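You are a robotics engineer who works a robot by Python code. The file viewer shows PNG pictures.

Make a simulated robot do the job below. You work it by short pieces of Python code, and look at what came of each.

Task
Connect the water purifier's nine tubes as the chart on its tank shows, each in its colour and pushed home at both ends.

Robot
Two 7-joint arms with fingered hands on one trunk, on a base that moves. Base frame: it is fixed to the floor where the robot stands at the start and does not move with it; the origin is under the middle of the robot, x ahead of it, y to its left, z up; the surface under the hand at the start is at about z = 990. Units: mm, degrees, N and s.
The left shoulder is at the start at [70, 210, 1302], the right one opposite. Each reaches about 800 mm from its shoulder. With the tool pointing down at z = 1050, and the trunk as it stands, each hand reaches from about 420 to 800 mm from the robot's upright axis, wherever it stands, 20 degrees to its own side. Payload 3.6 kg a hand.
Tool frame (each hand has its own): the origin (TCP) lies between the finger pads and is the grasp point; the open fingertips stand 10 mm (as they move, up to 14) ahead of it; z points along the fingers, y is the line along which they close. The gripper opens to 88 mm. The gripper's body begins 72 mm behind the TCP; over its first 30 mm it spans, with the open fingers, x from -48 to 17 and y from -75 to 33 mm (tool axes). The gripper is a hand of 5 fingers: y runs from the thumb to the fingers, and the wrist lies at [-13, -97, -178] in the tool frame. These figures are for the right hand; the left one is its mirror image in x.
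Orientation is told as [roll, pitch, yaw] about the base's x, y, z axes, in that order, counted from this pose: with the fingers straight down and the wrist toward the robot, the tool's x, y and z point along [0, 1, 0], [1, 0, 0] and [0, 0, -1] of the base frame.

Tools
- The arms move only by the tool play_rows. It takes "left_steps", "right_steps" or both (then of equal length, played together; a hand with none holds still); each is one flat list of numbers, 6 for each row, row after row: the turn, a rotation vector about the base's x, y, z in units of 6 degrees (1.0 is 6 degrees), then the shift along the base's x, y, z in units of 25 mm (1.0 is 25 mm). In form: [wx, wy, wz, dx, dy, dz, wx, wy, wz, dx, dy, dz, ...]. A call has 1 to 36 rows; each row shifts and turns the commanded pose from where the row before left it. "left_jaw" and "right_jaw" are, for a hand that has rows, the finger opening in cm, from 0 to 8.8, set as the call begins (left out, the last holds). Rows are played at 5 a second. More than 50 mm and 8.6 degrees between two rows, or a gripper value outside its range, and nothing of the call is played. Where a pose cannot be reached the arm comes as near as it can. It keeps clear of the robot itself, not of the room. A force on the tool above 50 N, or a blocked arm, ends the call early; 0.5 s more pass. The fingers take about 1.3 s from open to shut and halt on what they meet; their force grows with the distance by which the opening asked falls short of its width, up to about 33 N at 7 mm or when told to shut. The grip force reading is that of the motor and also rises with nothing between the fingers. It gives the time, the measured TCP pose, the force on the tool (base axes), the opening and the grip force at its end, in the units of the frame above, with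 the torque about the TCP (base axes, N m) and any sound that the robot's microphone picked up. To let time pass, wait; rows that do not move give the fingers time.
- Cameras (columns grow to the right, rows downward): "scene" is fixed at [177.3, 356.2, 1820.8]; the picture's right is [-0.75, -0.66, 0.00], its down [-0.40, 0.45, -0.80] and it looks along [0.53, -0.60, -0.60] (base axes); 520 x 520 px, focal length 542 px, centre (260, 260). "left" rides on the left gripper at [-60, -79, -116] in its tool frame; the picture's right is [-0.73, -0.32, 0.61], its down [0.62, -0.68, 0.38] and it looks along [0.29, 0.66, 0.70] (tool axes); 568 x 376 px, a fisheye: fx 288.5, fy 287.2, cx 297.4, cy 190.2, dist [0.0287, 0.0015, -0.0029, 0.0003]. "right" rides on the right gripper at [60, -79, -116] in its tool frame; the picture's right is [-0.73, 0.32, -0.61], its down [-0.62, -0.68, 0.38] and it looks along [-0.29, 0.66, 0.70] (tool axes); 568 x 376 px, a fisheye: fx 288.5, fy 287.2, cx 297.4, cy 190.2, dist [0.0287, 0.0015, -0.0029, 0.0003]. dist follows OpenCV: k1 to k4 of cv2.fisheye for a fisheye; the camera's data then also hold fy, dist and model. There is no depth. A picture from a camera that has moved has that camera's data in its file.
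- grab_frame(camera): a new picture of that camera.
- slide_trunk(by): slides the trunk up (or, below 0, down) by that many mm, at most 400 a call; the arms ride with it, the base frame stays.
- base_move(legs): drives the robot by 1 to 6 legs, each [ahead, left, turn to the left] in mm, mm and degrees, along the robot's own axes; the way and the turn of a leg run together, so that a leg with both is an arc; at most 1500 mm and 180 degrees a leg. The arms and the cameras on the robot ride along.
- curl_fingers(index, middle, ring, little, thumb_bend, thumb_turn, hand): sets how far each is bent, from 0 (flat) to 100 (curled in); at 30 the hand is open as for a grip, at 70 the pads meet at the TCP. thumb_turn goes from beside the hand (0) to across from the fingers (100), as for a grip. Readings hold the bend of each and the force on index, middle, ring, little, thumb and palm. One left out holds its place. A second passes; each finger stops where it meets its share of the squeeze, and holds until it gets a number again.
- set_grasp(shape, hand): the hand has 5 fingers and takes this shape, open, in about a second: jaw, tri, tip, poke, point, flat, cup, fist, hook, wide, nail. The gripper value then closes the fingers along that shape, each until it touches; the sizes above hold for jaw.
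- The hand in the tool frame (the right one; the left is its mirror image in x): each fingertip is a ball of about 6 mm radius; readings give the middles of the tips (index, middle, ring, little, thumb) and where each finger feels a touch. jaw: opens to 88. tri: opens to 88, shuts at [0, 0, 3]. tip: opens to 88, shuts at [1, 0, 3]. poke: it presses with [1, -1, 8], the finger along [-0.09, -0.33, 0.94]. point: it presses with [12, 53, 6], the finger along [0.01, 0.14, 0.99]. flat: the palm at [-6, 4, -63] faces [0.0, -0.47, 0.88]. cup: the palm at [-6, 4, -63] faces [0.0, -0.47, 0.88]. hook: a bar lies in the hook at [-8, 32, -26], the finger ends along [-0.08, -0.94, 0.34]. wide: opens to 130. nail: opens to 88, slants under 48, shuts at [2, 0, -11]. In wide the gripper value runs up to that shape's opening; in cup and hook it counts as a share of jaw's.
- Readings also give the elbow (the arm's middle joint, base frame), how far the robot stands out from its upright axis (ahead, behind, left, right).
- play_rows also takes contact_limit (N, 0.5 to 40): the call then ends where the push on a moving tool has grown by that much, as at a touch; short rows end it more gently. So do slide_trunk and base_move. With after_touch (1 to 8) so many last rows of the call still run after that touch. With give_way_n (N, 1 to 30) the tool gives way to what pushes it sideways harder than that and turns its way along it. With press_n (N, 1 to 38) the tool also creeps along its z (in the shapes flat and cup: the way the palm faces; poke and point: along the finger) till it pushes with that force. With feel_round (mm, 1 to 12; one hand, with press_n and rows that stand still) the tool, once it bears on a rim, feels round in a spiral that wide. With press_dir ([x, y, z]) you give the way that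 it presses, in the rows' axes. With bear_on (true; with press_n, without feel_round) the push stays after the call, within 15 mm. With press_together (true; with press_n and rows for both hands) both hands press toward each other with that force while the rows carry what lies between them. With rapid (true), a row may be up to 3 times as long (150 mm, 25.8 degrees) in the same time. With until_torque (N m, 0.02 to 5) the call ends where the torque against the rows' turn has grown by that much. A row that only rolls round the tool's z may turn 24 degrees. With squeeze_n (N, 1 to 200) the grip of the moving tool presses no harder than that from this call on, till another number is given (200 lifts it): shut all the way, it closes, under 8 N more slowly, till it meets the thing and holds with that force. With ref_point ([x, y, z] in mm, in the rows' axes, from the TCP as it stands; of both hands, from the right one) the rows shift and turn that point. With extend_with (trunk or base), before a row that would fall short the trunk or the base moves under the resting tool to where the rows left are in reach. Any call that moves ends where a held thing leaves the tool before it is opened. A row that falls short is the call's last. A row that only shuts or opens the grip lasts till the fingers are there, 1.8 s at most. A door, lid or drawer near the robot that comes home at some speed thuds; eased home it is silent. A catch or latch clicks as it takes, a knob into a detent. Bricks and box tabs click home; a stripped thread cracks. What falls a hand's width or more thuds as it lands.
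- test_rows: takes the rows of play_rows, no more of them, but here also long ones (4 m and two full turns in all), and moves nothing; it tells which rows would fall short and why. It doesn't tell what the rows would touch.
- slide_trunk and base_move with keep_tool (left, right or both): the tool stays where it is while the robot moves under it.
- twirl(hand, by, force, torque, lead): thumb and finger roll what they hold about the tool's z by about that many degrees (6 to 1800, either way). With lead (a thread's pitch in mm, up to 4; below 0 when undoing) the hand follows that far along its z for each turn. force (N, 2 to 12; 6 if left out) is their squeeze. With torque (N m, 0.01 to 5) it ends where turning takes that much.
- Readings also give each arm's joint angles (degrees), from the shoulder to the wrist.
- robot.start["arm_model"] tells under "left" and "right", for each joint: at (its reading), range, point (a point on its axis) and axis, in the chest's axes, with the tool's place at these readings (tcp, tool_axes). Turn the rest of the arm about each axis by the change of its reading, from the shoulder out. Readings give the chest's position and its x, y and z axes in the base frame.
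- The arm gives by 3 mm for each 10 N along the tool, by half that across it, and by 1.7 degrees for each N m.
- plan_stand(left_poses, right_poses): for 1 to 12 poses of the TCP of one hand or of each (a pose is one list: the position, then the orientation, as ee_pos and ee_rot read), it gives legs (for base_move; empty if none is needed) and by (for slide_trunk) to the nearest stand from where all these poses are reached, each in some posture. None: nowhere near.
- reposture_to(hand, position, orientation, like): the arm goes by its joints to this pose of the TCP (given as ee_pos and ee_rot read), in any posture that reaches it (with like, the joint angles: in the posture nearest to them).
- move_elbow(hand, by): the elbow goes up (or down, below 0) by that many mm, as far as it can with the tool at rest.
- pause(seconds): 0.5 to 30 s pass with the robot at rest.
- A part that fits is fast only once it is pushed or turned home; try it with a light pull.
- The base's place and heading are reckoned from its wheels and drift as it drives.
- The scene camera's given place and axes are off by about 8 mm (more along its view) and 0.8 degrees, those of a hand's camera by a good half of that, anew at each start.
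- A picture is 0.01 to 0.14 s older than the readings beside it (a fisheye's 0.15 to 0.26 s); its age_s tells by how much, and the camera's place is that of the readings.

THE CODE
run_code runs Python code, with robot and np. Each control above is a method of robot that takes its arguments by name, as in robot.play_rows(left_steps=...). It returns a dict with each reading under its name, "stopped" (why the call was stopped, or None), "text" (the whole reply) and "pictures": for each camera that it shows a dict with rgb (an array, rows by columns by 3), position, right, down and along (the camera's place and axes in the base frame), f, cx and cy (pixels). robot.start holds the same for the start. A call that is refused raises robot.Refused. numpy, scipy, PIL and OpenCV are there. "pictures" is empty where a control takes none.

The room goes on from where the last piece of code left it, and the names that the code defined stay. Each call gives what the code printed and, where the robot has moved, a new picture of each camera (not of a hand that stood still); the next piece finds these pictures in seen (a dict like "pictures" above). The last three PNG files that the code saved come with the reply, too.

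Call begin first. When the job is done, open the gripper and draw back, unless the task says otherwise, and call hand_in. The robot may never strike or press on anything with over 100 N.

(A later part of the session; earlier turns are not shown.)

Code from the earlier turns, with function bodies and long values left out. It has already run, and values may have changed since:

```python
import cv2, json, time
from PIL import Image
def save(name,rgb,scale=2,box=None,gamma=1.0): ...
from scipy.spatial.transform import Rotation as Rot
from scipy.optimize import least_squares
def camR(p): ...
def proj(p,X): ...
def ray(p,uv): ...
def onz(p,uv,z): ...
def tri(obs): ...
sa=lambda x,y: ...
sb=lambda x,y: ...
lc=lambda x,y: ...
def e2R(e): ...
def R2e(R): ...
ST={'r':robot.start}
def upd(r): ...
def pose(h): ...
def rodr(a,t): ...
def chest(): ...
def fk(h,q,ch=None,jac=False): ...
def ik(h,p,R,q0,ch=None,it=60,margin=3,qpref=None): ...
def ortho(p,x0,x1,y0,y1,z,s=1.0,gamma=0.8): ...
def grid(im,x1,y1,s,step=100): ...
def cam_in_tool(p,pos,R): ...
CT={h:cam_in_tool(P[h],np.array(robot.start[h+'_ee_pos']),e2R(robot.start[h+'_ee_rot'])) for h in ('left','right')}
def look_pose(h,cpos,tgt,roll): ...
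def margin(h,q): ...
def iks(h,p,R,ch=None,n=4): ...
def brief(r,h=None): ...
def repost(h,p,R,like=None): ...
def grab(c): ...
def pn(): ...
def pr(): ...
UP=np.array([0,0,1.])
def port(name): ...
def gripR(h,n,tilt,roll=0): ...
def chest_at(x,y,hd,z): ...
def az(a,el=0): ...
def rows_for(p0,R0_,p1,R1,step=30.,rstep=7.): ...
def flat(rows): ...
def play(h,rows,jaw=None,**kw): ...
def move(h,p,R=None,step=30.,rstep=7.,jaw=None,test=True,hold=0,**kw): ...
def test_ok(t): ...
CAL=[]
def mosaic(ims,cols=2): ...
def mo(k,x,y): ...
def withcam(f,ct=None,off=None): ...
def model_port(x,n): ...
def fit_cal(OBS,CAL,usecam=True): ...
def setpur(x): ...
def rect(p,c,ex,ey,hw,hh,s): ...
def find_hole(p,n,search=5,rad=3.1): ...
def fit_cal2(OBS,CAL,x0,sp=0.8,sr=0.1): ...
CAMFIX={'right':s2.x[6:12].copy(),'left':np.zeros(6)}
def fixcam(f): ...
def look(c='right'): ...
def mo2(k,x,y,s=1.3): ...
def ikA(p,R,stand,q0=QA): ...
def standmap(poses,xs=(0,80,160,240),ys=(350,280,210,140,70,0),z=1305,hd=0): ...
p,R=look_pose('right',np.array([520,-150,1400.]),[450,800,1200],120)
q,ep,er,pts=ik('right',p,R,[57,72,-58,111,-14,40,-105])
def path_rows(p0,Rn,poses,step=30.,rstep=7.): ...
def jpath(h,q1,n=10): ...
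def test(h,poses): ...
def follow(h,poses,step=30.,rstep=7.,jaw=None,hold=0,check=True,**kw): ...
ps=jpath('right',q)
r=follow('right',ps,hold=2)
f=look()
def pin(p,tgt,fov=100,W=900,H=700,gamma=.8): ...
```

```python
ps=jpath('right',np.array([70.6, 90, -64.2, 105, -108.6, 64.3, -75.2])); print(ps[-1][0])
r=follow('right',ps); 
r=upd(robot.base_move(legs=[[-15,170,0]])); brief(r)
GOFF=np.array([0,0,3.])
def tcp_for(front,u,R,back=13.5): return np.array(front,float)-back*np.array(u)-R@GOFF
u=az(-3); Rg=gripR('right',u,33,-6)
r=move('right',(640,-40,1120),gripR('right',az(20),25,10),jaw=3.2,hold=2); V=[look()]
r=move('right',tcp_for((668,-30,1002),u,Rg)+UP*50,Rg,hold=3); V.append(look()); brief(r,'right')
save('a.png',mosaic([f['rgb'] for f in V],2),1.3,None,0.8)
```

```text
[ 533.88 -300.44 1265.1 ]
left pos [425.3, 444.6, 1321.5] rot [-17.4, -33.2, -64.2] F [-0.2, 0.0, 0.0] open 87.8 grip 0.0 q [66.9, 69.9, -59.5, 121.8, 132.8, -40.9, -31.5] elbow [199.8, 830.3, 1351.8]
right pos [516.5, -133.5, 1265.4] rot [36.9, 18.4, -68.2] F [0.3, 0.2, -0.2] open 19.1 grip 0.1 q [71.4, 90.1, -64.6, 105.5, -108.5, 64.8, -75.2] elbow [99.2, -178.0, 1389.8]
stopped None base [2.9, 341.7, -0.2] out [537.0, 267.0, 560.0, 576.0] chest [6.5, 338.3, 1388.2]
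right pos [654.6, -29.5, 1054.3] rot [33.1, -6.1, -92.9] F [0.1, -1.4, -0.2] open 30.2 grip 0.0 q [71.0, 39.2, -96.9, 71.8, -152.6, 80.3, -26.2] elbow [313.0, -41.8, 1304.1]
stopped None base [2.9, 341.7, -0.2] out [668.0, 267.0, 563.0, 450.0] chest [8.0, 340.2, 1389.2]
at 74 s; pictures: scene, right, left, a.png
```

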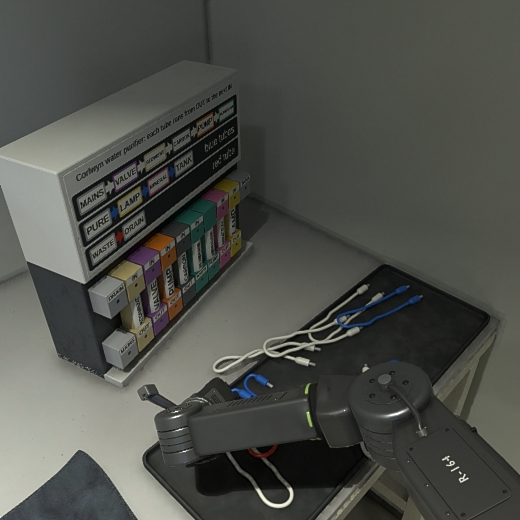

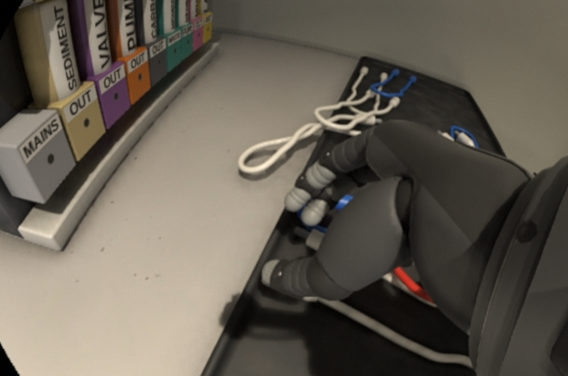

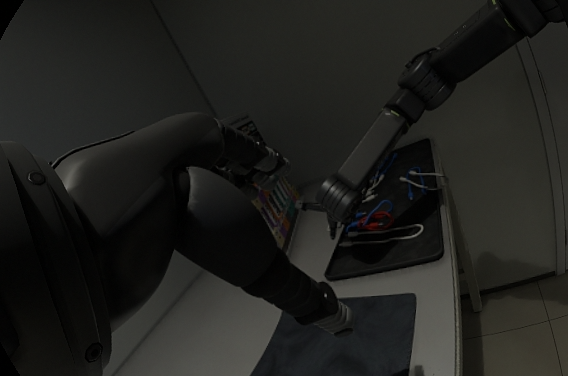

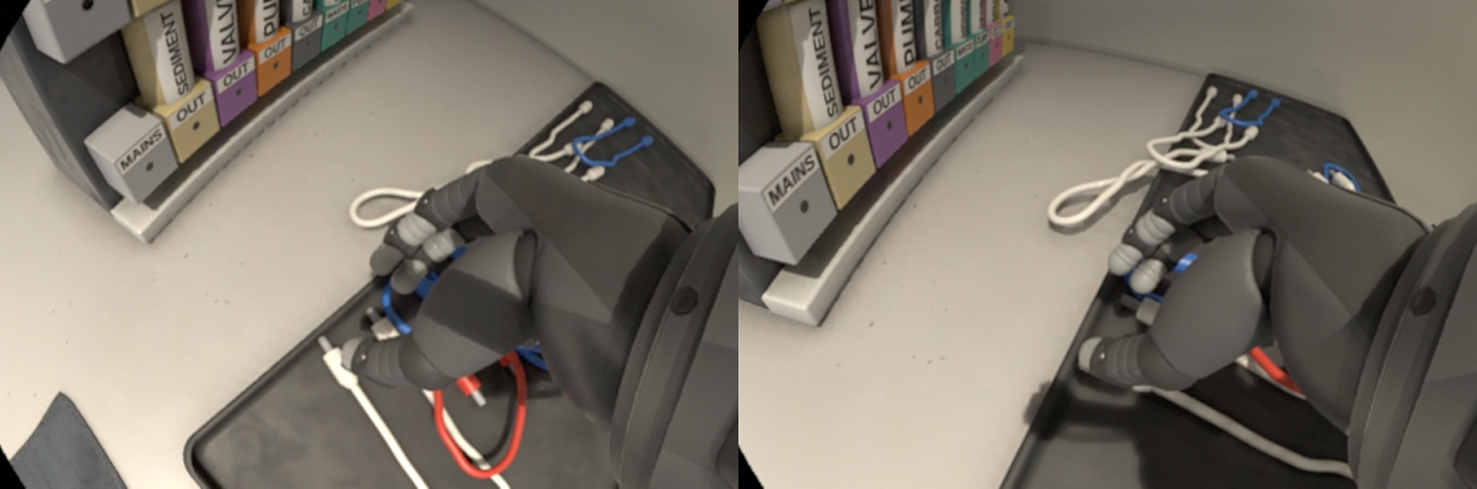

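```python
_c=[cam_in_tool(f,*f['tcp']) for f in CAL]
_R=Rot.from_matrix([c[1] for c in _c]).mean().as_matrix()
CTC={'right':(np.array([60,-79,-116.])+_R@CAMFIX['right'][:3],_R@Rot.from_rotvec(np.radians(CAMFIX['right'][3:])).as_matrix()),'left':(np.array([-60,-79,-116.]),CT['left'][1])}
print(CTC['right'][0])
def look(c='right'):
    f=grab(c)
    if c=='scene': return f
    f['given']=np.array(f['position']); f['tips']=np.array(ST['r'][c+'_fingertips'],float)
    return withcam(f)
from scipy.ndimage import map_coordinates
RB,LB,LC,RS,LS=7.0,22.,6.,2.9,13.
def plugness(rgb,col):
    a=rgb.astype(np.float32)
    if col=='b': return (a[...,2]-a[...,0])*1.5
    if col=='r': return (a[...,0]-a[...,1])
    return a.mean(2)
def sil(p,c,u,parts='bfcst'):
    # silhouette points, outward helper points, kind
    v=c-np.array(p['position']); v/=np.linalg.norm(v); w=np.cross(u,v); w/=np.linalg.norm(w); t=np.cross(w,u)  # t: away from the camera, across the axis
    X=[];N=[];K=[]
    for sg in (1,-1):
        if 'b' in parts:
            for s_ in np.linspace(-LB+1.5,-1.5,10): X.append(c+s_*u+sg*RB*w); N.append(sg*w); K.append('b')
        if 'c' in parts:
            for s_ in (1.5,3,4.5): X.append(c-(LB+s_)*u+sg*(RB-s_*0.55)*w); N.append(sg*w-0.55*u); K.append('c')
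        if 's' in parts:
            for s_ in np.linspace(4,LS-2.5,6): X.append(c+s_*u+sg*RS*w); N.append(sg*w); K.append('s')
        if 'f' in parts:
            for a in (4.3,5.0,5.7):
                X.append(c+sg*a*w+np.sqrt(RB**2-a*a)*t*(-1 if u@v>0 else 1)*1.0*(1)); N.append(u); K.append('f')
    if 't' in parts:
        for a in (-0.8,0,0.8): X.append(c+LS*u+a*w+(2.2*t*(-1 if u@v>0 else 1))); N.append(u); K.append('t')
    return np.array(X),np.array(N),np.array(K)
def edges(p,c,u,col,rng_px,parts,mask=None,stem_sign=1):
    X,N,K=sil(p,c,u,parts); uv=proj(p,X); n2=proj(p,X+0.3*N)-uv; n2/=np.linalg.norm(n2,axis=1)[:,None]
    G={'b':plugness(p['rgb'],col),'s':p['rgb'].astype(np.float32).mean(2)*stem_sign}
    ts=np.arange(-rng_px-1,rng_px+1.01,0.25); out=[]
    for i in range(len(X)):
        if mask is not None and mask(uv[i],K[i]): continue
        g=G['s' if K[i] in 'st' else 'b']; pts=uv[i]+ts[:,None]*n2[i]
        val=map_coordinates(g,[pts[:,1],pts[:,0]],order=1,mode='nearest')
        d=val[:-8]-val[8:]; tt=ts[4:-4]
        if K[i] in 'st' and stem_sign==0: continue
        j=np.argmax(d*np.exp(-(tt/rng_px)**2*0.5))
        if d[j]>8 and 0<j<len(d)-1:
            lo,hi=max(j-3,0),min(j+4,len(d)); ww=np.maximum(d[lo:hi]-0.6*d[j],0)
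            out.append((i,uv[i]+n2[i]*(ww@tt[lo:hi]/ww.sum()),n2[i],min(1,d[j]/30)))
    return out
def fit_plug(views,c,azim,col,el=0,z=None,sel=3.,parts='bfcst',rngs=(5,3,2,1.5),masks=None):
    x=np.r_[c,azim,el].astype(float)
    for rp in rngs:
        E=[edges(p,x[:3],az(x[3],x[4]),col,rp,parts,None if masks is None else masks[k]) for k,p in enumerate(views)]
        def res(y):
            o=[]
            for p,e in zip(views,E):
                uv=proj(p,sil(p,y[:3],az(y[3],y[4]),parts)[0]); o+=[w*(uv[i]-m)@n/0.5 for i,m,n,w in e]
            o+=[(y[4]-el)/sel*3]+list((y[:3]-c)/15)
            if z is not None: o.append((y[2]-z[0])/z[1]*3)
            return np.array(o)
        s=least_squares(res,x,loss='soft_l1'); x=s.x
    return x,[len(e) for e in E],0.5*np.median(np.abs(s.fun))
def overlay(p,c,u,hw=45,s=6,gamma=0.7,extra=(),tips=True):
    uv0=proj(p,c-5*u)[0]; x0,y0=int(uv0[0]-hw),int(uv0[1]-hw)
    M=np.array([[s,0,-(x0-0.5)*s-.5],[0,s,-(y0-0.5)*s-.5]],float)
    im=cv2.warpAffine(p['rgb'],M,(2*hw*s,2*hw*s),flags=cv2.INTER_CUBIC); im=(255*(im/255.)**gamma).astype(np.uint8)
    T=lambda uv:tuple(np.round(M@np.r_[uv,1]).astype(int).tolist())
    for q_ in proj(p,sil(p,c,u)[0]): cv2.circle(im,T(q_),1,(0,255,0),-1)
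    for X in extra: cv2.drawMarker(im,T(proj(p,X)[0]),(255,0,255),cv2.MARKER_CROSS,9,1)
    if tips and 'tips' in p:
        for t in p['tips'][[0,1,4]]:
            X=p['tcp'][0]+p['tcp'][1]@t; cv2.circle(im,T(proj(p,X)[0]),int(6*288/np.linalg.norm(X-p['position'])*s),(255,255,0),1)
    return im
V=[]
r=move('right',(610,-30,1050),gripR('right',az(5),30,5),hold=3); V.append(look())
r=move('right',(625,-75,1075),gripR('right',az(25),25,15),hold=3); V.append(look())
save('a.png',mosaic([f['rgb'] for f in V],2),1.3,None,0.8)
x,n,e=fit_plug(V,np.array([664,-33,1002.]),-3,'w',rngs=(9,5,3,2,1.5)); print(x,n,e)
Image.fromarray(mosaic([overlay(f,x[:3],az(x[3],x[4])) for f in V])).save('b.png')
```

```text
[  58.04  -82.19 -115.28]
[ 655.53  -32.32 1002.34  -13.36    0.2 ] [42, 46] 0.27980462315588733
at 77 s; pictures: scene, right, a.png, b.png
```

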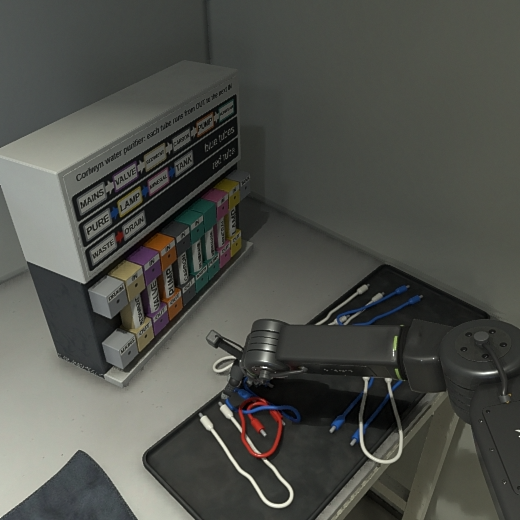

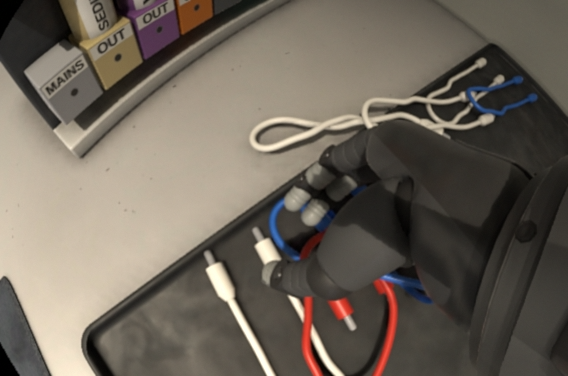

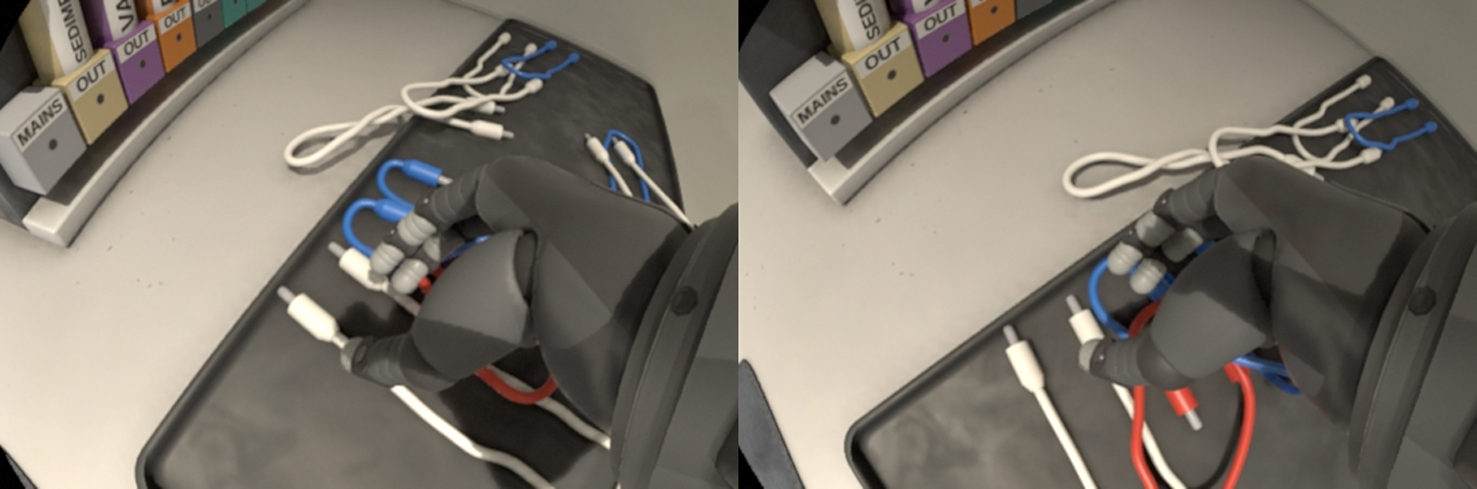

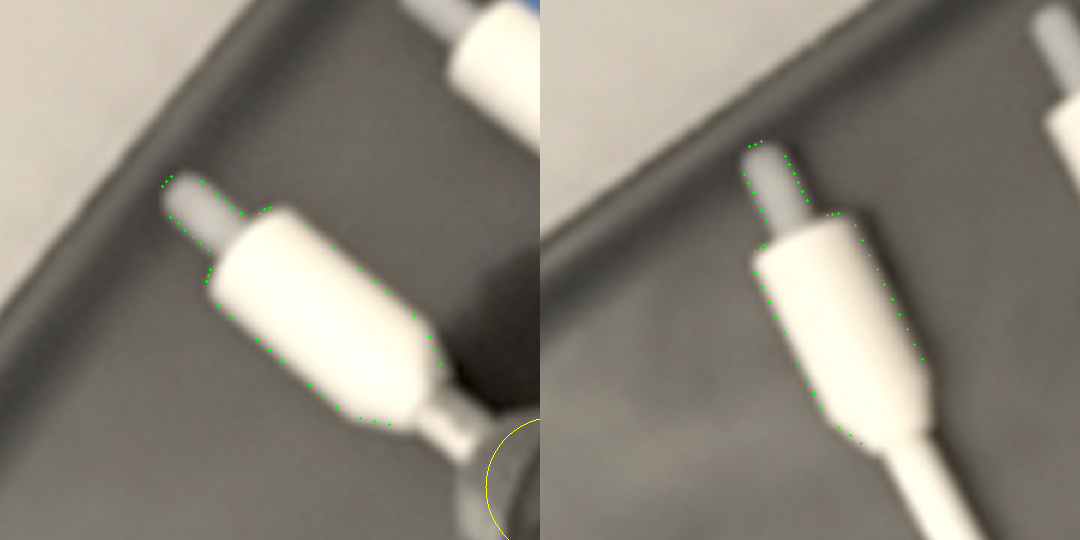

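```python
f=V[1]; ims=[]
for f in V:
    ims.append(overlay(f,f['tcp'][0]+f['tcp'][1]@np.array([0,0,3.]),az(0),hw=60,s=5))
Image.fromarray(mosaic(ims)).save('a.png'); print(V[0]['tips'],V[1]['tips'])
u=az(x[3]); 
for t,ro in ((33,-6),(33,0),(28,-4)):
    Rg=gripR('right',u,t,ro); pg=tcp_for(x[:3],u,Rg)
    print(t,ro,test('right',[(pg+UP*40,Rg),(pg,Rg)]))
standmap([(pg,gripR('right',u,33,-6))],xs=(-40,0,40,80),ys=(500,450,400,350),z=1390)
```

```text
[[  6.3  22.2   2.9]
 [ -7.8  21.7   3.9]
 [-20.7  -5.9 -46.2]
 [-30.8  -6.8 -52.6]
 [ -0.5 -22.4   2.4]] [[  6.3  22.2   2.9]
 [ -7.8  21.7   3.9]
 [-20.7  -5.9 -46.2]
 [-30.8  -6.8 -52.6]
 [ -0.5 -22.4   2.4]]
33 -6 True
33 0 True
28 -4 True
x 80 y500:14  y450:8  y400:4  y350:3
x 40 y500:18  y450:12  y400:7  y350:4
x 0 y500:25  y450:18  y400:12  y350:8
x -40 y500:-1  y450:-1  y400:21  y350:14
at 77 s; pictures: scene, a.png
```

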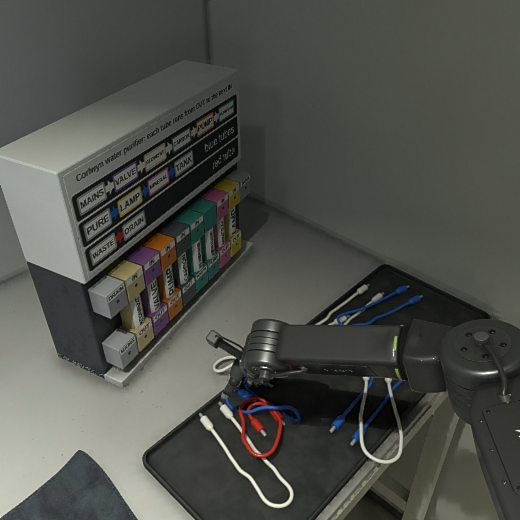

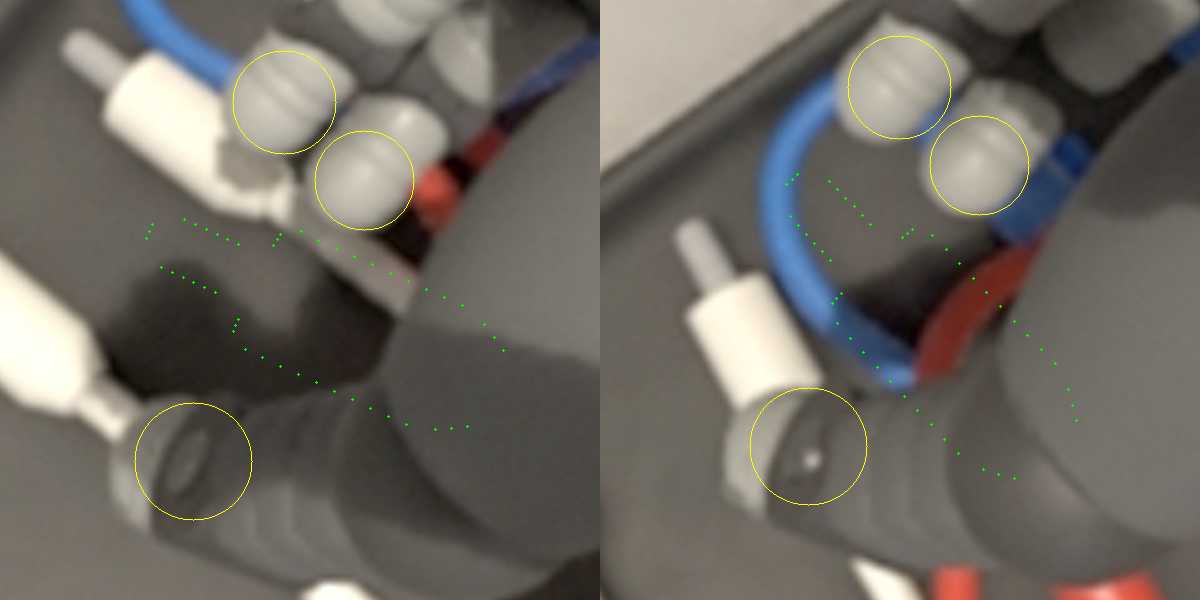

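```python
def hand_info(r,h='right'):
    print('pos',r[h+'_ee_pos'],'rot',r[h+'_ee_rot'],'F',r.get(h+'_mean force',r[h+'_wrist_force']),'M',r[h+'_moment'],'open',r[h+'_opening'],'grip',r[h+'_grasp_force'],'ff',r[h+'_finger forces'],'tips',[r[h+'_fingertips'][i] for i in (0,1,4)],'stop',r['stopped'],[ (k,v) for k,v in r.items() if 'sound' in k or 'touch' in k or 'heard' in k])
def rel(h,d=(0,0,0),w=(0,0,0),step=10.,rstep=5.,hold=0,jaw=None,**kw):
    d=np.array(d,float); w=np.array(w,float); n=int(max(1,np.ceil(np.linalg.norm(d)/step-1e-9),np.ceil(np.linalg.norm(w)/rstep)))
    return play(h,[list(w/n/6)+list(d/n/25)]*n+[[0]*6]*hold,jaw,**kw)
Rg=gripR('right',u,33,-5); pg=tcp_for(x[:3],u,Rg)
r=move('right',pg+UP*20,Rg,hold=2,jaw=2.8); hand_info(r)
r=rel('right',(0,0,-14),step=5,hold=2,contact_limit=3); hand_info(r)
f1=look()
r=rel('right',(0,0,-9),step=1,contact_limit=2); hand_info(r); print(r['text'])
f2=look()
Image.fromarray(mosaic([overlay(f,x[:3],u,hw=60,s=5) for f in (f1,f2)])).save('a.png'); print(pg)
```

```text
pos [641.9, -28.2, 1025.5] rot [33.3, -4.8, -103.3] F [-0.29, -0.2, 0.06] M [0.02, -0.03, -0.02] open 27.5 grip 0.2 ff [0.1, 0.0, 0.1, 0.0, 0.0, 0.0] tips [[7.6, 19.6, 3.0], [-6.6, 20.2, 3.1], [0.3, -20.9, 2.3]] stop None []
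pos [641.5, -28.9, 1010.9] rot [33.3, -4.8, -103.3] F [0.14, -0.03, -0.17] M [0.02, -0.04, -0.01] open 27.5 grip 0.0 ff [0.0, 0.1, 0.1, 0.0, 0.0, 0.0] tips [[7.6, 19.6, 3.0], [-6.6, 20.2, 3.1], [0.3, -20.9, 2.3]] stop None []
STOPPED: stopped in row 7 (right hand): the force on the tool changed by as much as was asked; the commanded pose now lies on the row's line, as far along as the tool got
pos [641.6, -28.8, 1007.6] rot [33.1, -4.9, -103.4] F [-0.2, 0.6, 0.0] M [-0.02, -0.01, 0.01] open 27.4 grip 0.0 ff [0.0, 0.2, 0.0, 0.0, 0.1, 0.0] tips [[7.6, 19.6, 3.0], [-6.6, 20.2, 3.1], [0.3, -20.9, 2.3]] stop stopped in row 7 (right hand): the force on the tool changed by as much as was asked; the commanded pose now lies on the row's line, as far along as the tool got []
time: 83.0
left_ee_pos: [424.8, 446.9, 1320.4]
left_ee_rot: [-17.5, -33.3, -64.2]
left_wrist_force: [0.6, 0.2, 0.7]
left_moment: [-0.02, 0.01, -0.03]
left_opening: 87.8
left_grasp_force: 0.1
left_shape: jaw
left_bend: [30.0, 30.0, 30.0, 30.0, 30.0, 97.0]
left_finger forces: [0.1, 0.0, 0.0, 0.0, 0.0, 0.0]
left_fingertips: [[-4.9, 48.4, 2.3], [8.6, 50.3, 2.9], [22.9, 49.3, -0.1], [35.5, 48.4, -16.0], [-0.3, -49.8, 0.7]]
left_joint angles: [66.9, 70.1, -59.5, 122.1, 132.8, -40.8, -31.3]
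left_elbow: [199.6, 830.5, 1353.3]
right_ee_pos: [641.6, -28.8, 1007.6]
right_ee_rot: [33.1, -4.9, -103.4]
right_wrist_force: [-0.2, 0.6, 0.0]
right_moment: [-0.02, -0.01, 0.01]
right_opening: 27.4
right_grasp_force: 0.0
right_shape: tri
right_bend: [57.0, 57.0, 95.0, 96.0, 57.0, 100.0]
right_finger forces: [0.0, 0.2, 0.0, 0.0, 0.1, 0.0]
right_fingertips: [[7.6, 19.6, 3.0], [-6.6, 20.2, 3.1], [-20.7, -5.9, -46.2], [-30.8, -6.8, -52.6], [0.3, -20.9, 2.3]]
right_joint angles: [76.9, 29.6, -118.4, 61.1, -135.7, 76.5, -10.7]
right_elbow: [338.2, -1.5, 1311.8]
right joints allow a turn about the tool's z of: [110.0, -50.0]
trunk travel left (down, up): [-923.0, 17.0]
robot x, y, heading: [2.9, 341.7, -0.2]
stands out: [659.0, 267.0, 563.0, 415.0]
chest position: [7.0, 341.3, 1387.6]
chest axes: [[1.0, -0.0028, -0.0028], [0.0028, 1.0, -0.0004], [0.0028, 0.0004, 1.0]]
stopped in row 7 (right hand): the force on the tool changed by as much as was asked; the commanded pose now lies on the row's line, as far along as the tool got
[ 640.86  -28.6  1004.84]
at 83 s; pictures: scene, right, a.png
```

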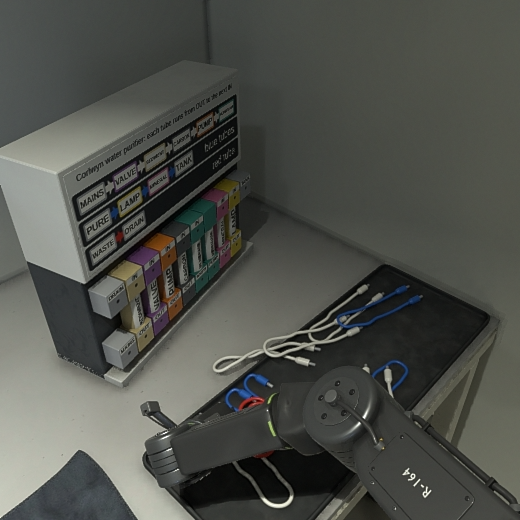

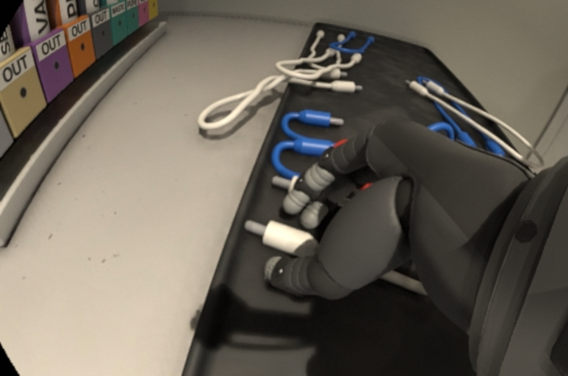

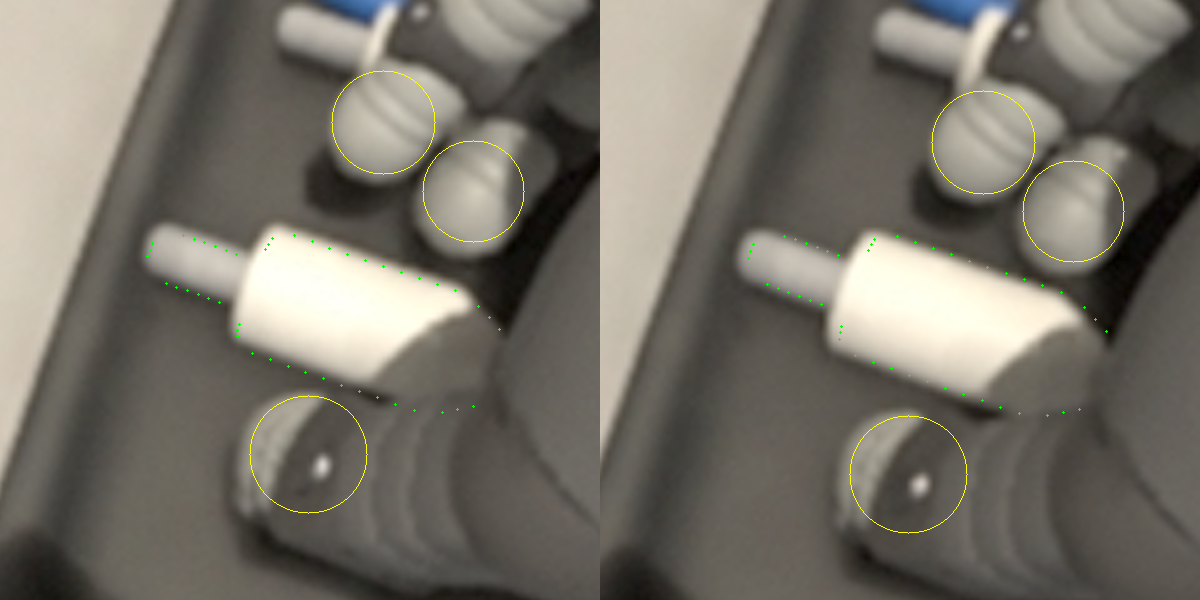

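```python
r=rel('right',(0,0,-1.2),hold=2); hand_info(r)
r=play('right',[[0]*6]*8,jaw=0,squeeze_n=10); hand_info(r); f1=look()
r=rel('right',(0,0,30),step=6,hold=2); hand_info(r); f2=look()
def held_guess(f,tilt=33,fw=13.5):
    p,R=f['tcp']; u=R@np.array([np.cos(np.radians(tilt)),0,np.sin(np.radians(tilt))]); return p+R@GOFF+fw*u,u
Image.fromarray(mosaic([overlay(f,*held_guess(f),hw=60,s=5) for f in (f1,f2)])).save('a.png')
```

```text
pos [641.6, -28.6, 1007.4] rot [33.2, -4.9, -103.4] F [-0.41, 0.19, 1.78] M [-0.05, -0.02, -0.01] open 27.6 grip 0.0 ff [0.0, 2.1, 0.0, 0.0, 0.0, 0.0] tips [[7.6, 19.6, 3.0], [-6.6, 20.2, 3.1], [0.3, -20.9, 2.3]] stop None [('right_touch', [None, [-10.8, 19.0, 9.9], None, None, None])]
pos [643.3, -28.7, 1010.5] rot [33.1, -5.1, -103.4] F [-0.64, -2.75, 5.53] M [-0.15, 0.0, 0.05] open 6.9 grip 7.2 ff [3.7, 9.3, 0.0, 0.1, 6.5, 0.1] tips [[6.9, 6.2, 2.9], [-7.0, 10.4, 4.7], [-0.1, -8.0, 1.8]] stop None [('right_touch', [[5.5, 5.1, 5.9], [-9.1, 9.2, 9.2], None, None, [-1.7, -5.4, 3.7]])]
pos [641.8, -27.4, 1036.2] rot [32.9, -4.8, -103.3] F [-0.23, -0.19, -1.02] M [0.03, -0.01, 0.0] open 7.0 grip 6.9 ff [0.4, 5.3, 0.0, 0.0, 5.0, 0.0] tips [[7.6, 5.4, 2.0], [-6.9, 9.3, 4.8], [-0.4, -9.8, 2.0]] stop None [('right_touch', [[5.5, 2.7, 5.5], [-6.6, 4.6, 5.1], None, None, [-2.3, -6.9, 4.5]])]
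at 88 s; pictures: scene, right, a.png
```

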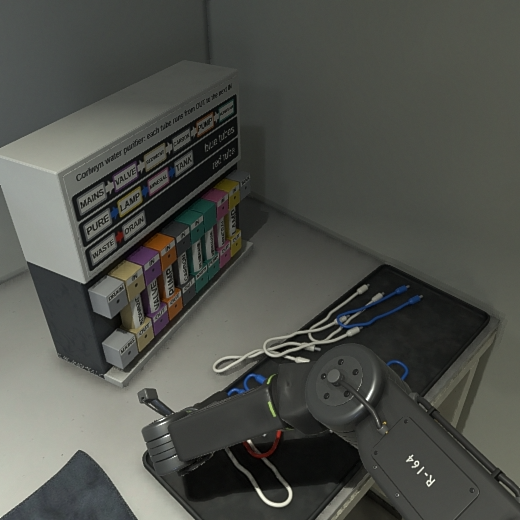

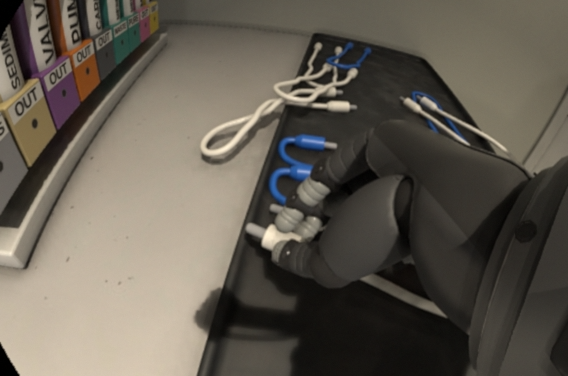

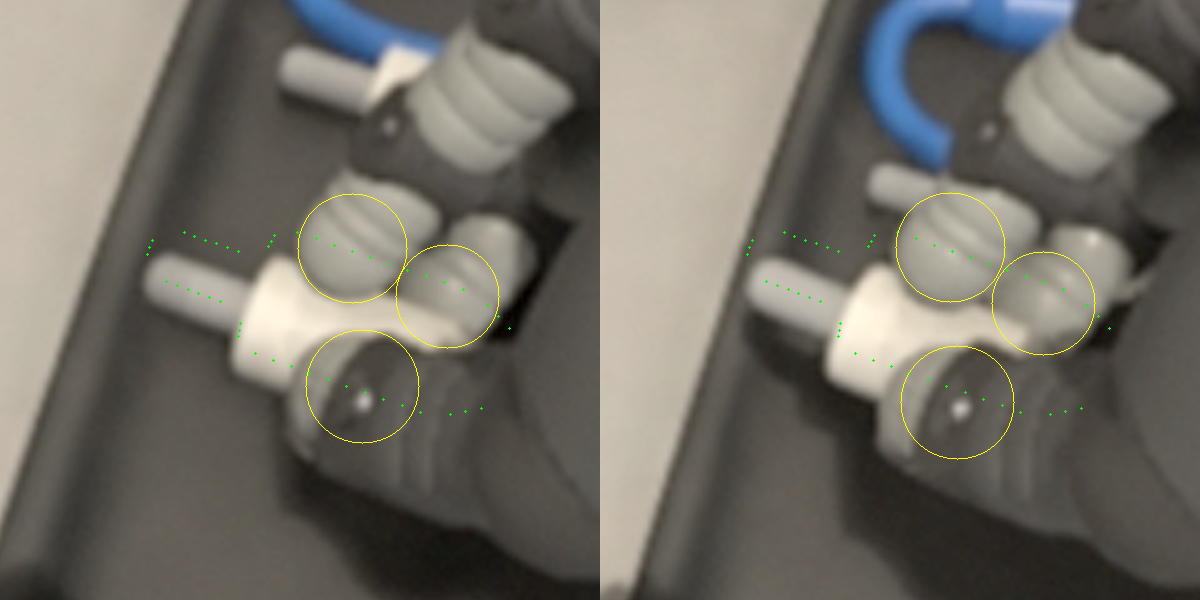

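```python
r=play('right',[[0]*6]*8,jaw=0,squeeze_n=20); hand_info(r); f1=look()
r=play('right',[[0]*6]*8,jaw=0,squeeze_n=33); hand_info(r); f2=look()
Image.fromarray(mosaic([overlay(f,*held_guess(f),hw=60,s=5) for f in (f1,f2)])).save('a.png')
```

```text
STOPPED: stopped in row 5 (right hand): the held thing left the tool; the commanded pose is now the measured one
pos [642.0, -27.4, 1036.1] rot [32.9, -4.8, -103.4] F [-0.13, -0.15, -0.33] M [-0.03, -0.05, 0.0] open 0.1 grip 11.4 ff [0.0, 0.0, 0.0, 0.0, 0.0, 0.1] tips [[8.2, 4.1, 4.1], [-7.3, 2.5, 3.8], [0.6, -5.0, 1.8]] stop stopped in row 5 (right hand): the held thing left the tool; the commanded pose is now the measured one []
pos [642.0, -27.4, 1036.1] rot [32.9, -4.8, -103.4] F [-0.1, 0.03, 0.07] M [0.01, -0.03, 0.01] open 0.1 grip 33.3 ff [0.0, 0.0, 0.0, 0.0, 0.0, 0.0] tips [[6.7, -2.8, 1.1], [-9.0, -11.3, -4.9], [0.2, 13.7, -6.3]] stop None []
at 91 s; pictures: scene, right, a.png
```

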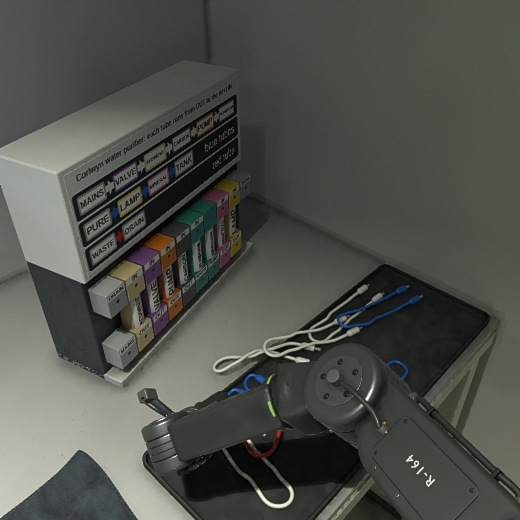

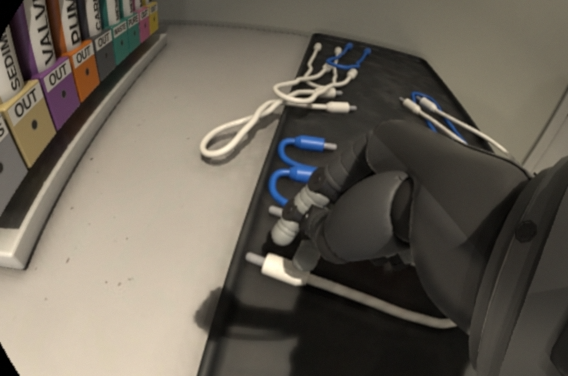

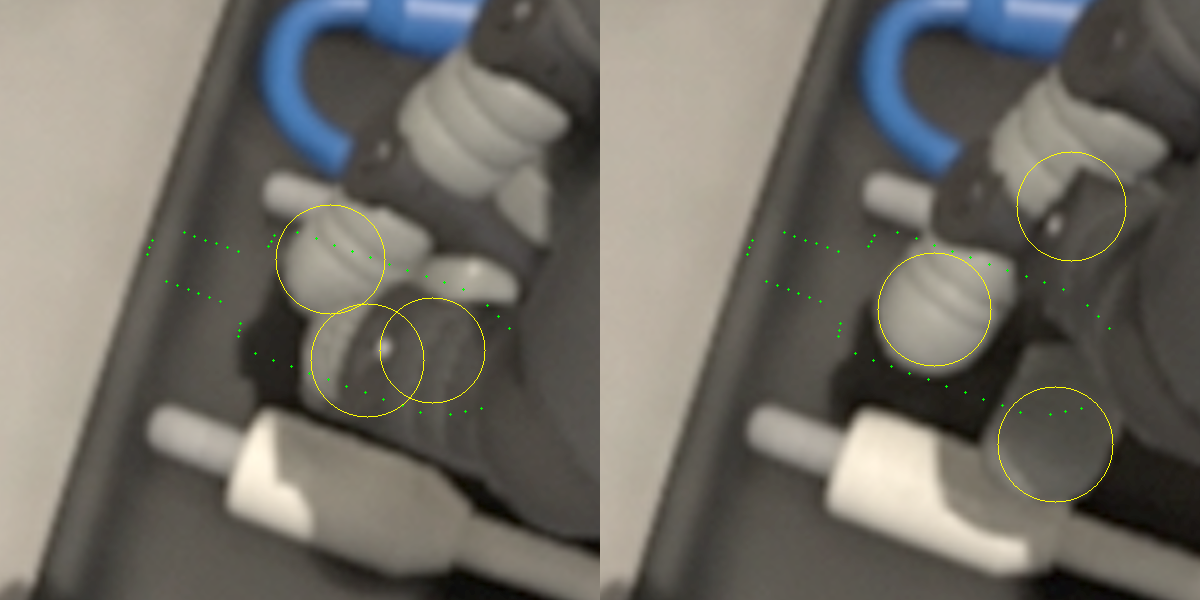

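```python
r=play('right',[[0]*6]*5,jaw=3.0,squeeze_n=10)
r=rel('right',(-40,0,35),step=20)
r=upd(robot.set_grasp(shape='tip',hand='right'))
r=play('right',[[0]*6]*6,jaw=2.8); hand_info(r)
f=look()
x,n,e=fit_plug([f],np.array([657,-32,1002.3]),-13,'w',z=(1002.3,0.3),sel=0.5,rngs=(9,5,3,2,1.5)); print(x,n,e)
Image.fromarray(overlay(f,x[:3],az(x[3],x[4]))).save('b.png')
```

```text
pos [601.2, -29.7, 1071.3] rot [32.9, -4.8, -103.4] F [-0.09, -0.01, -0.01] M [0.0, -0.01, -0.03] open 28.3 grip 0.0 ff [0.0, 0.1, 0.0, 0.0, 0.0, 0.1] tips [[1.2, 18.7, 2.6], [-6.3, -3.5, -40.1], [0.0, -21.5, 2.2]] stop None []
[ 655.38  -30.48 1002.29  -14.27   -0.01] [47] 0.1338735598870091
at 98 s; pictures: scene, right, b.png
```

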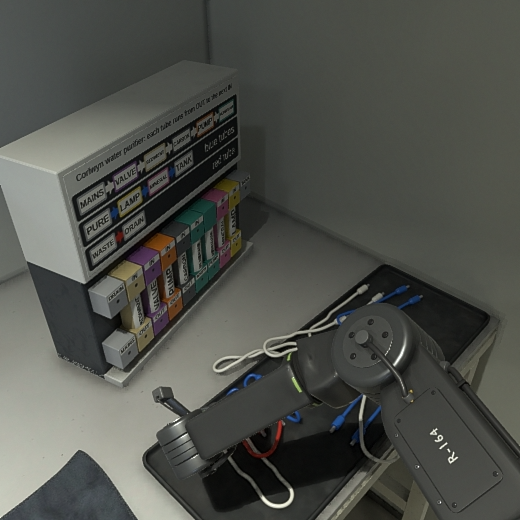

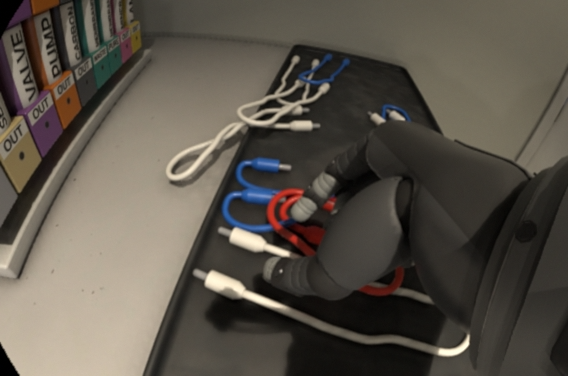

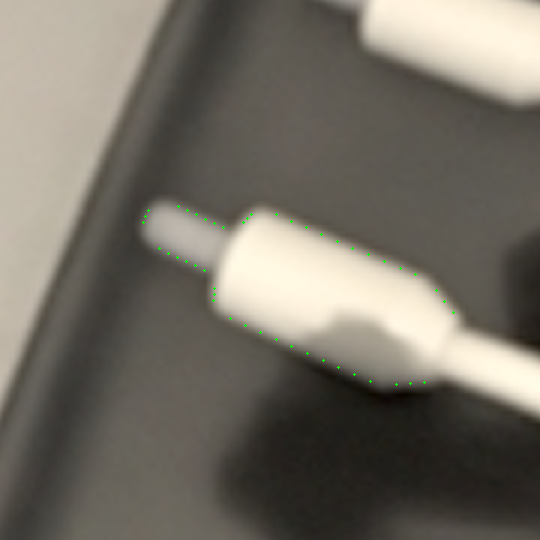

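```python
u=az(x[3]); Rg=gripR('right',u,33,0); pg=tcp_for(x[:3],u,Rg,15)
r=move('right',pg+UP*12,Rg,hold=2,jaw=2.4)
r=rel('right',(0,0,-16),step=1.5,contact_limit=2.5); hand_info(r); print(pg)
f0=look()
r=play('right',[[0]*6]*8,jaw=0,squeeze_n=8,press_n=3,press_dir=[0,0,-1]); hand_info(r); f1=look()
r=rel('right',(0,0,20),step=5,hold=2); hand_info(r); f2=look()
Image.fromarray(mosaic([overlay(f,*held_guess(f,33,15),hw=45,s=5) for f in (f0,f1,f2)],3)).save('a.png')
```

```text
STOPPED: stopped in row 11 (right hand): the force on the tool changed by as much as was asked; the commanded pose now lies on the row's line, as far along as the tool got
pos [639.8, -25.7, 1005.6] rot [32.9, -0.1, -104.2] F [0.1, 0.0, 0.5] M [-0.02, 0.0, -0.01] open 25.9 grip 0.0 ff [0.1, 0.0, 0.1, 0.0, 0.6, 0.1] tips [[-0.3, 17.5, 3.4], [-6.6, -3.0, -38.8], [-0.2, -19.1, 3.2]] stop stopped in row 11 (right hand): the force on the tool changed by as much as was asked; the commanded pose now lies on the row's line, as far along as the tool got [('right_touch', [None, None, None, None, [-5.8, -19.5, 9.9]])]
[ 639.26  -26.38 1004.8 ]
pos [639.5, -25.2, 1005.1] rot [32.9, -0.1, -104.2] F [0.46, -0.78, 3.01] M [-0.02, 0.01, 0.02] open 8.1 grip 7.7 ff [8.9, 0.0, 0.1, 0.1, 9.2, 0.0] tips [[0.8, 9.5, 3.7], [-6.9, -1.8, -48.8], [1.2, -11.4, 2.1]] stop None [('right_touch', [[-0.2, 7.4, 4.2], None, None, None, [0.3, -7.0, 3.9]])]
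pos [639.5, -25.0, 1023.7] rot [32.9, -0.1, -104.2] F [0.35, -0.22, 0.28] M [-0.03, -0.02, 0.0] open 9.0 grip 3.6 ff [4.0, 0.0, 0.0, 0.0, 4.0, 0.0] tips [[1.7, 10.5, 4.5], [-7.1, -2.6, -45.7], [1.2, -11.4, 2.1]] stop None [('right_touch', [[1.4, 6.8, 4.6], None, None, None, [0.7, -7.1, 2.5]])]
at 107 s; pictures: scene, right, a.png
```

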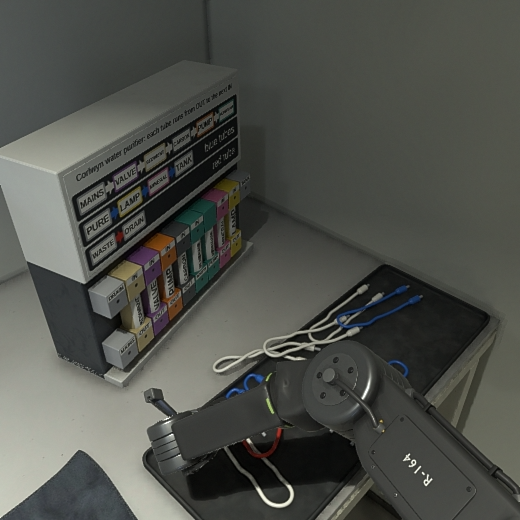

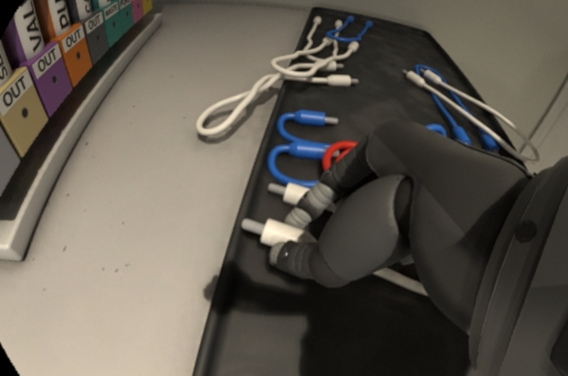

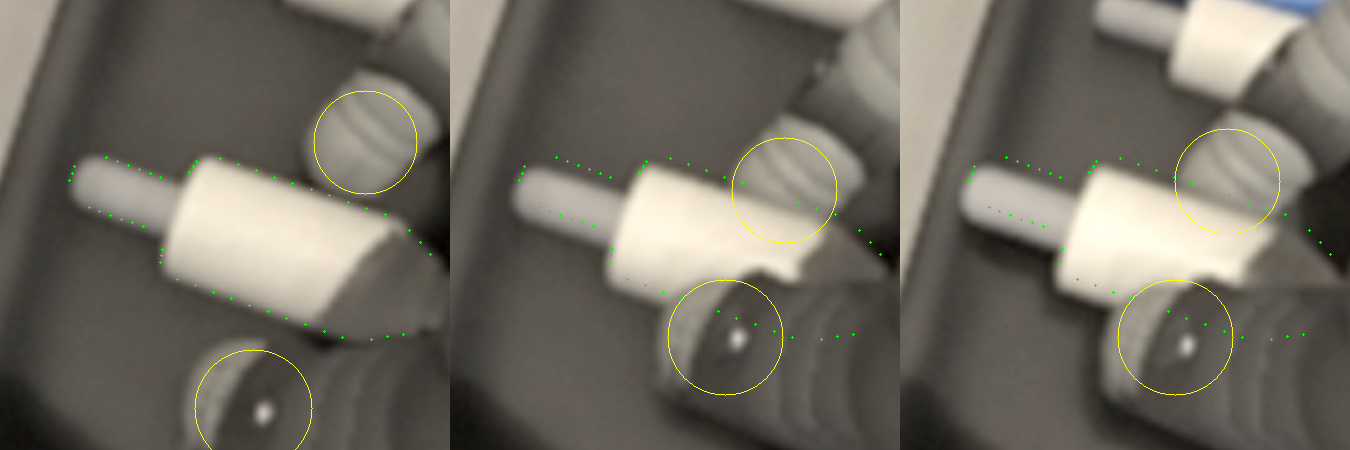

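```python
F=[]
for sq in (12,16,22,30):
    r=play('right',[[0]*6]*8,jaw=0,squeeze_n=sq); print(sq,end=' '); hand_info(r); F.append(look())
    if r['stopped']: break
Image.fromarray(mosaic([overlay(f,*held_guess(f,33,15),hw=45,s=5) for f in F],2)).save('a.png')
```

```text
12 pos [639.6, -25.0, 1023.7] rot [32.9, -0.1, -104.2] F [0.08, 0.03, -0.13] M [0.0, 0.0, 0.01] open 7.7 grip 5.4 ff [5.3, 0.0, 0.1, 0.1, 5.3, 0.0] tips [[0.5, 10.3, 4.5], [-7.5, -1.9, -48.1], [1.1, -11.1, 2.5]] stop None [('right_touch', [[-0.1, 7.0, 4.1], None, None, None, [1.0, -7.3, 2.3]])]
16 pos [639.6, -25.0, 1023.6] rot [32.9, -0.1, -104.2] F [-0.04, -0.1, -0.07] M [0.02, 0.02, -0.01] open 7.6 grip 7.3 ff [6.9, 0.0, 0.1, 0.0, 7.1, 0.0] tips [[0.0, 9.3, 4.3], [-7.5, -1.7, -48.9], [1.1, -11.1, 2.5]] stop None [('right_touch', [[-0.5, 6.8, 3.1], None, None, None, [1.2, -6.8, 3.3]])]
22 pos [639.6, -25.0, 1023.7] rot [32.9, -0.1, -104.2] F [0.01, -0.02, -0.31] M [0.01, 0.04, 0.0] open 7.6 grip 10.2 ff [9.7, 0.1, 0.1, 0.0, 9.8, 0.0] tips [[2.2, 9.4, 3.9], [-7.5, -1.7, -48.9], [1.7, -10.9, 2.2]] stop None [('right_touch', [[1.4, 6.7, 4.4], None, None, None, [1.2, -7.7, 2.5]])]
30 pos [639.6, -25.0, 1023.6] rot [32.9, -0.1, -104.2] F [-0.21, -0.03, -0.19] M [0.02, 0.02, -0.01] open 7.4 grip 13.2 ff [12.4, 0.0, 0.1, 0.1, 12.5, 0.0] tips [[0.9, 10.2, 4.5], [-7.5, -1.7, -48.9], [2.1, -10.6, 2.1]] stop None [('right_touch', [[0.7, 7.1, 4.2], None, None, None, [2.7, -7.4, 3.4]])]
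at 114 s; pictures: scene, a.png
```

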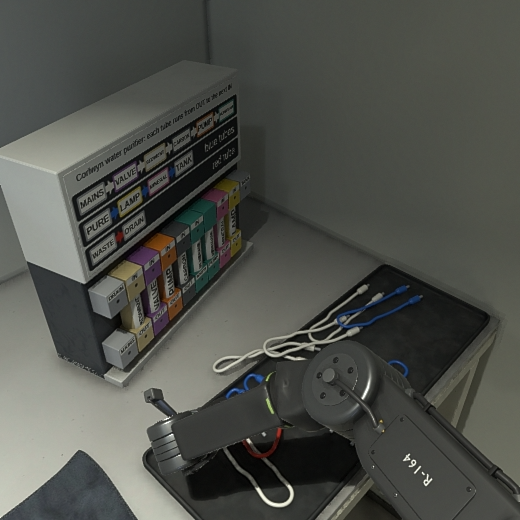

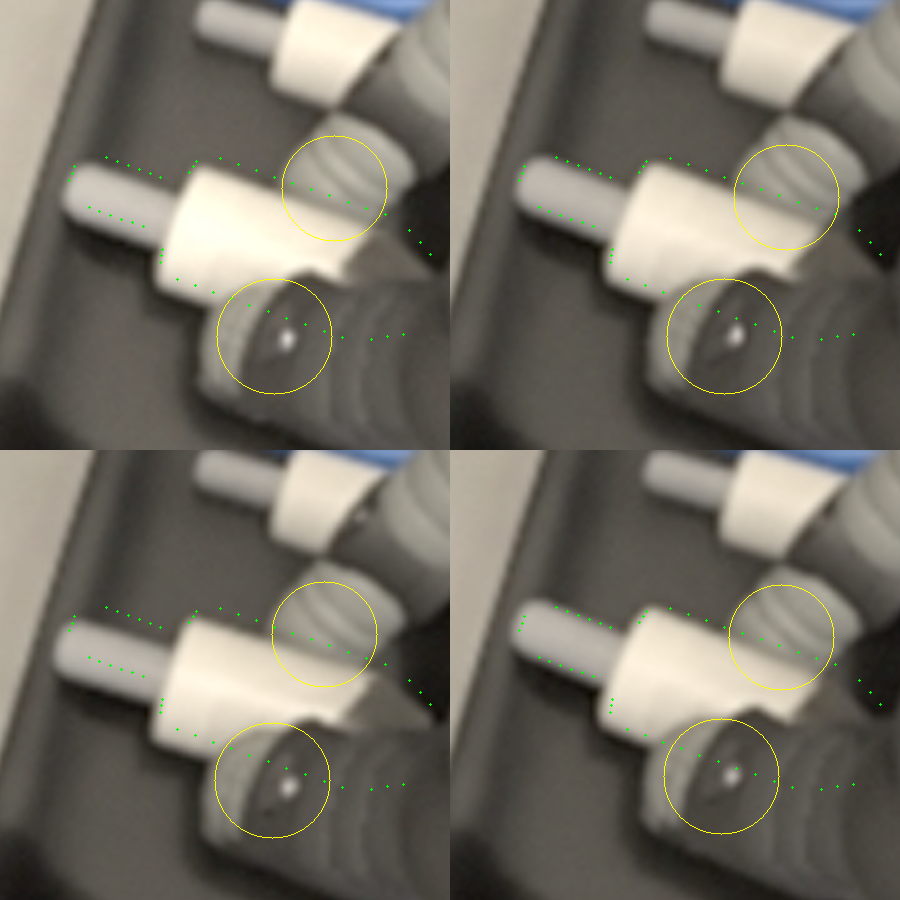

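```python
Ri=gripR('right',pn(),33,20)
r=move('right',(670,-45,1062),Ri,step=12,rstep=5,hold=1); hand_info(r)
r=upd(robot.base_move(legs=[[150,-30,0]],keep_tool='right')); brief(r)
r=move('right',port('L0')-75*pn()+UP*3,Ri,step=12,hold=3); hand_info(r)
f=look(); save('a.png',f['rgb'],2,None,0.8)
```

```text
pos [670.0, -46.3, 1063.4] rot [33.2, 20.3, -77.1] F [0.3, 0.1, -1.1] M [0.0, -0.02, 0.01] open 7.6 grip 12.7 ff [12.2, 0.1, 0.0, 0.0, 12.5, 0.0] tips [[2.1, 7.9, 2.9], [-7.5, -1.7, -48.9], [1.7, -11.0, 2.0]] stop None [('right_touch', [[-0.6, 5.6, 4.1], None, None, None, [0.7, -6.7, 3.1]])]
left pos [430.9, 446.2, 1321.1] rot [-17.4, -33.3, -64.2] F [-0.9, 0.6, -0.6] open 87.8 grip 0.1 q [66.5, 70.2, -60.1, 122.0, 133.0, -40.3, -32.4] elbow [204.3, 830.4, 1353.3]
right pos [670.8, -45.8, 1061.4] rot [33.2, 20.4, -77.1] F [0.2, 0.1, 0.8] open 0.1 grip 19.4 q [87.6, 48.1, -119.4, 68.9, -114.7, 40.1, -44.9] elbow [300.5, -83.5, 1372.1]
stopped stopped in leg 1: the held thing left the tool; the commanded pose is now the measured one base [7.7, 343.1, -0.3] out [672.0, 267.0, 562.0, 494.0] chest [14.1, 338.1, 1393.8]
TEST: right hand would fall short: row 4 (row 4: the arm is stretched; short by 10.0 mm and 0.0 degrees; the last pose is in reach with the trunk moved by -50.0 mm; with extend_with the robot looks for a place from which the rows are in reach)
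right fingertips at the last pose, as now bent (base frame): [[764.0, -25.0, 1070.0], [737.0, -50.0, 1094.0], [720.0, -49.0, 1095.0], [710.0, -50.0, 1094.0], [760.0, -42.0, 1060.0]]
Traceback (most recent call last):
  File "code32", line 5, in <module>
    r=move('right',port('L0')-75*pn()+UP*3,Ri,step=12,hold=3); hand_info(r)
  File "code11", line 21, in move
    if not test_ok(t): print('TEST:',t['text']); raise RuntimeError('not reachable')
                                                 ^^^^^^^^^^^^^^^^^^^^^^^^^^^^^^^^^^^
RuntimeError: not reachable
at 118 s; pictures: scene, right, left
```

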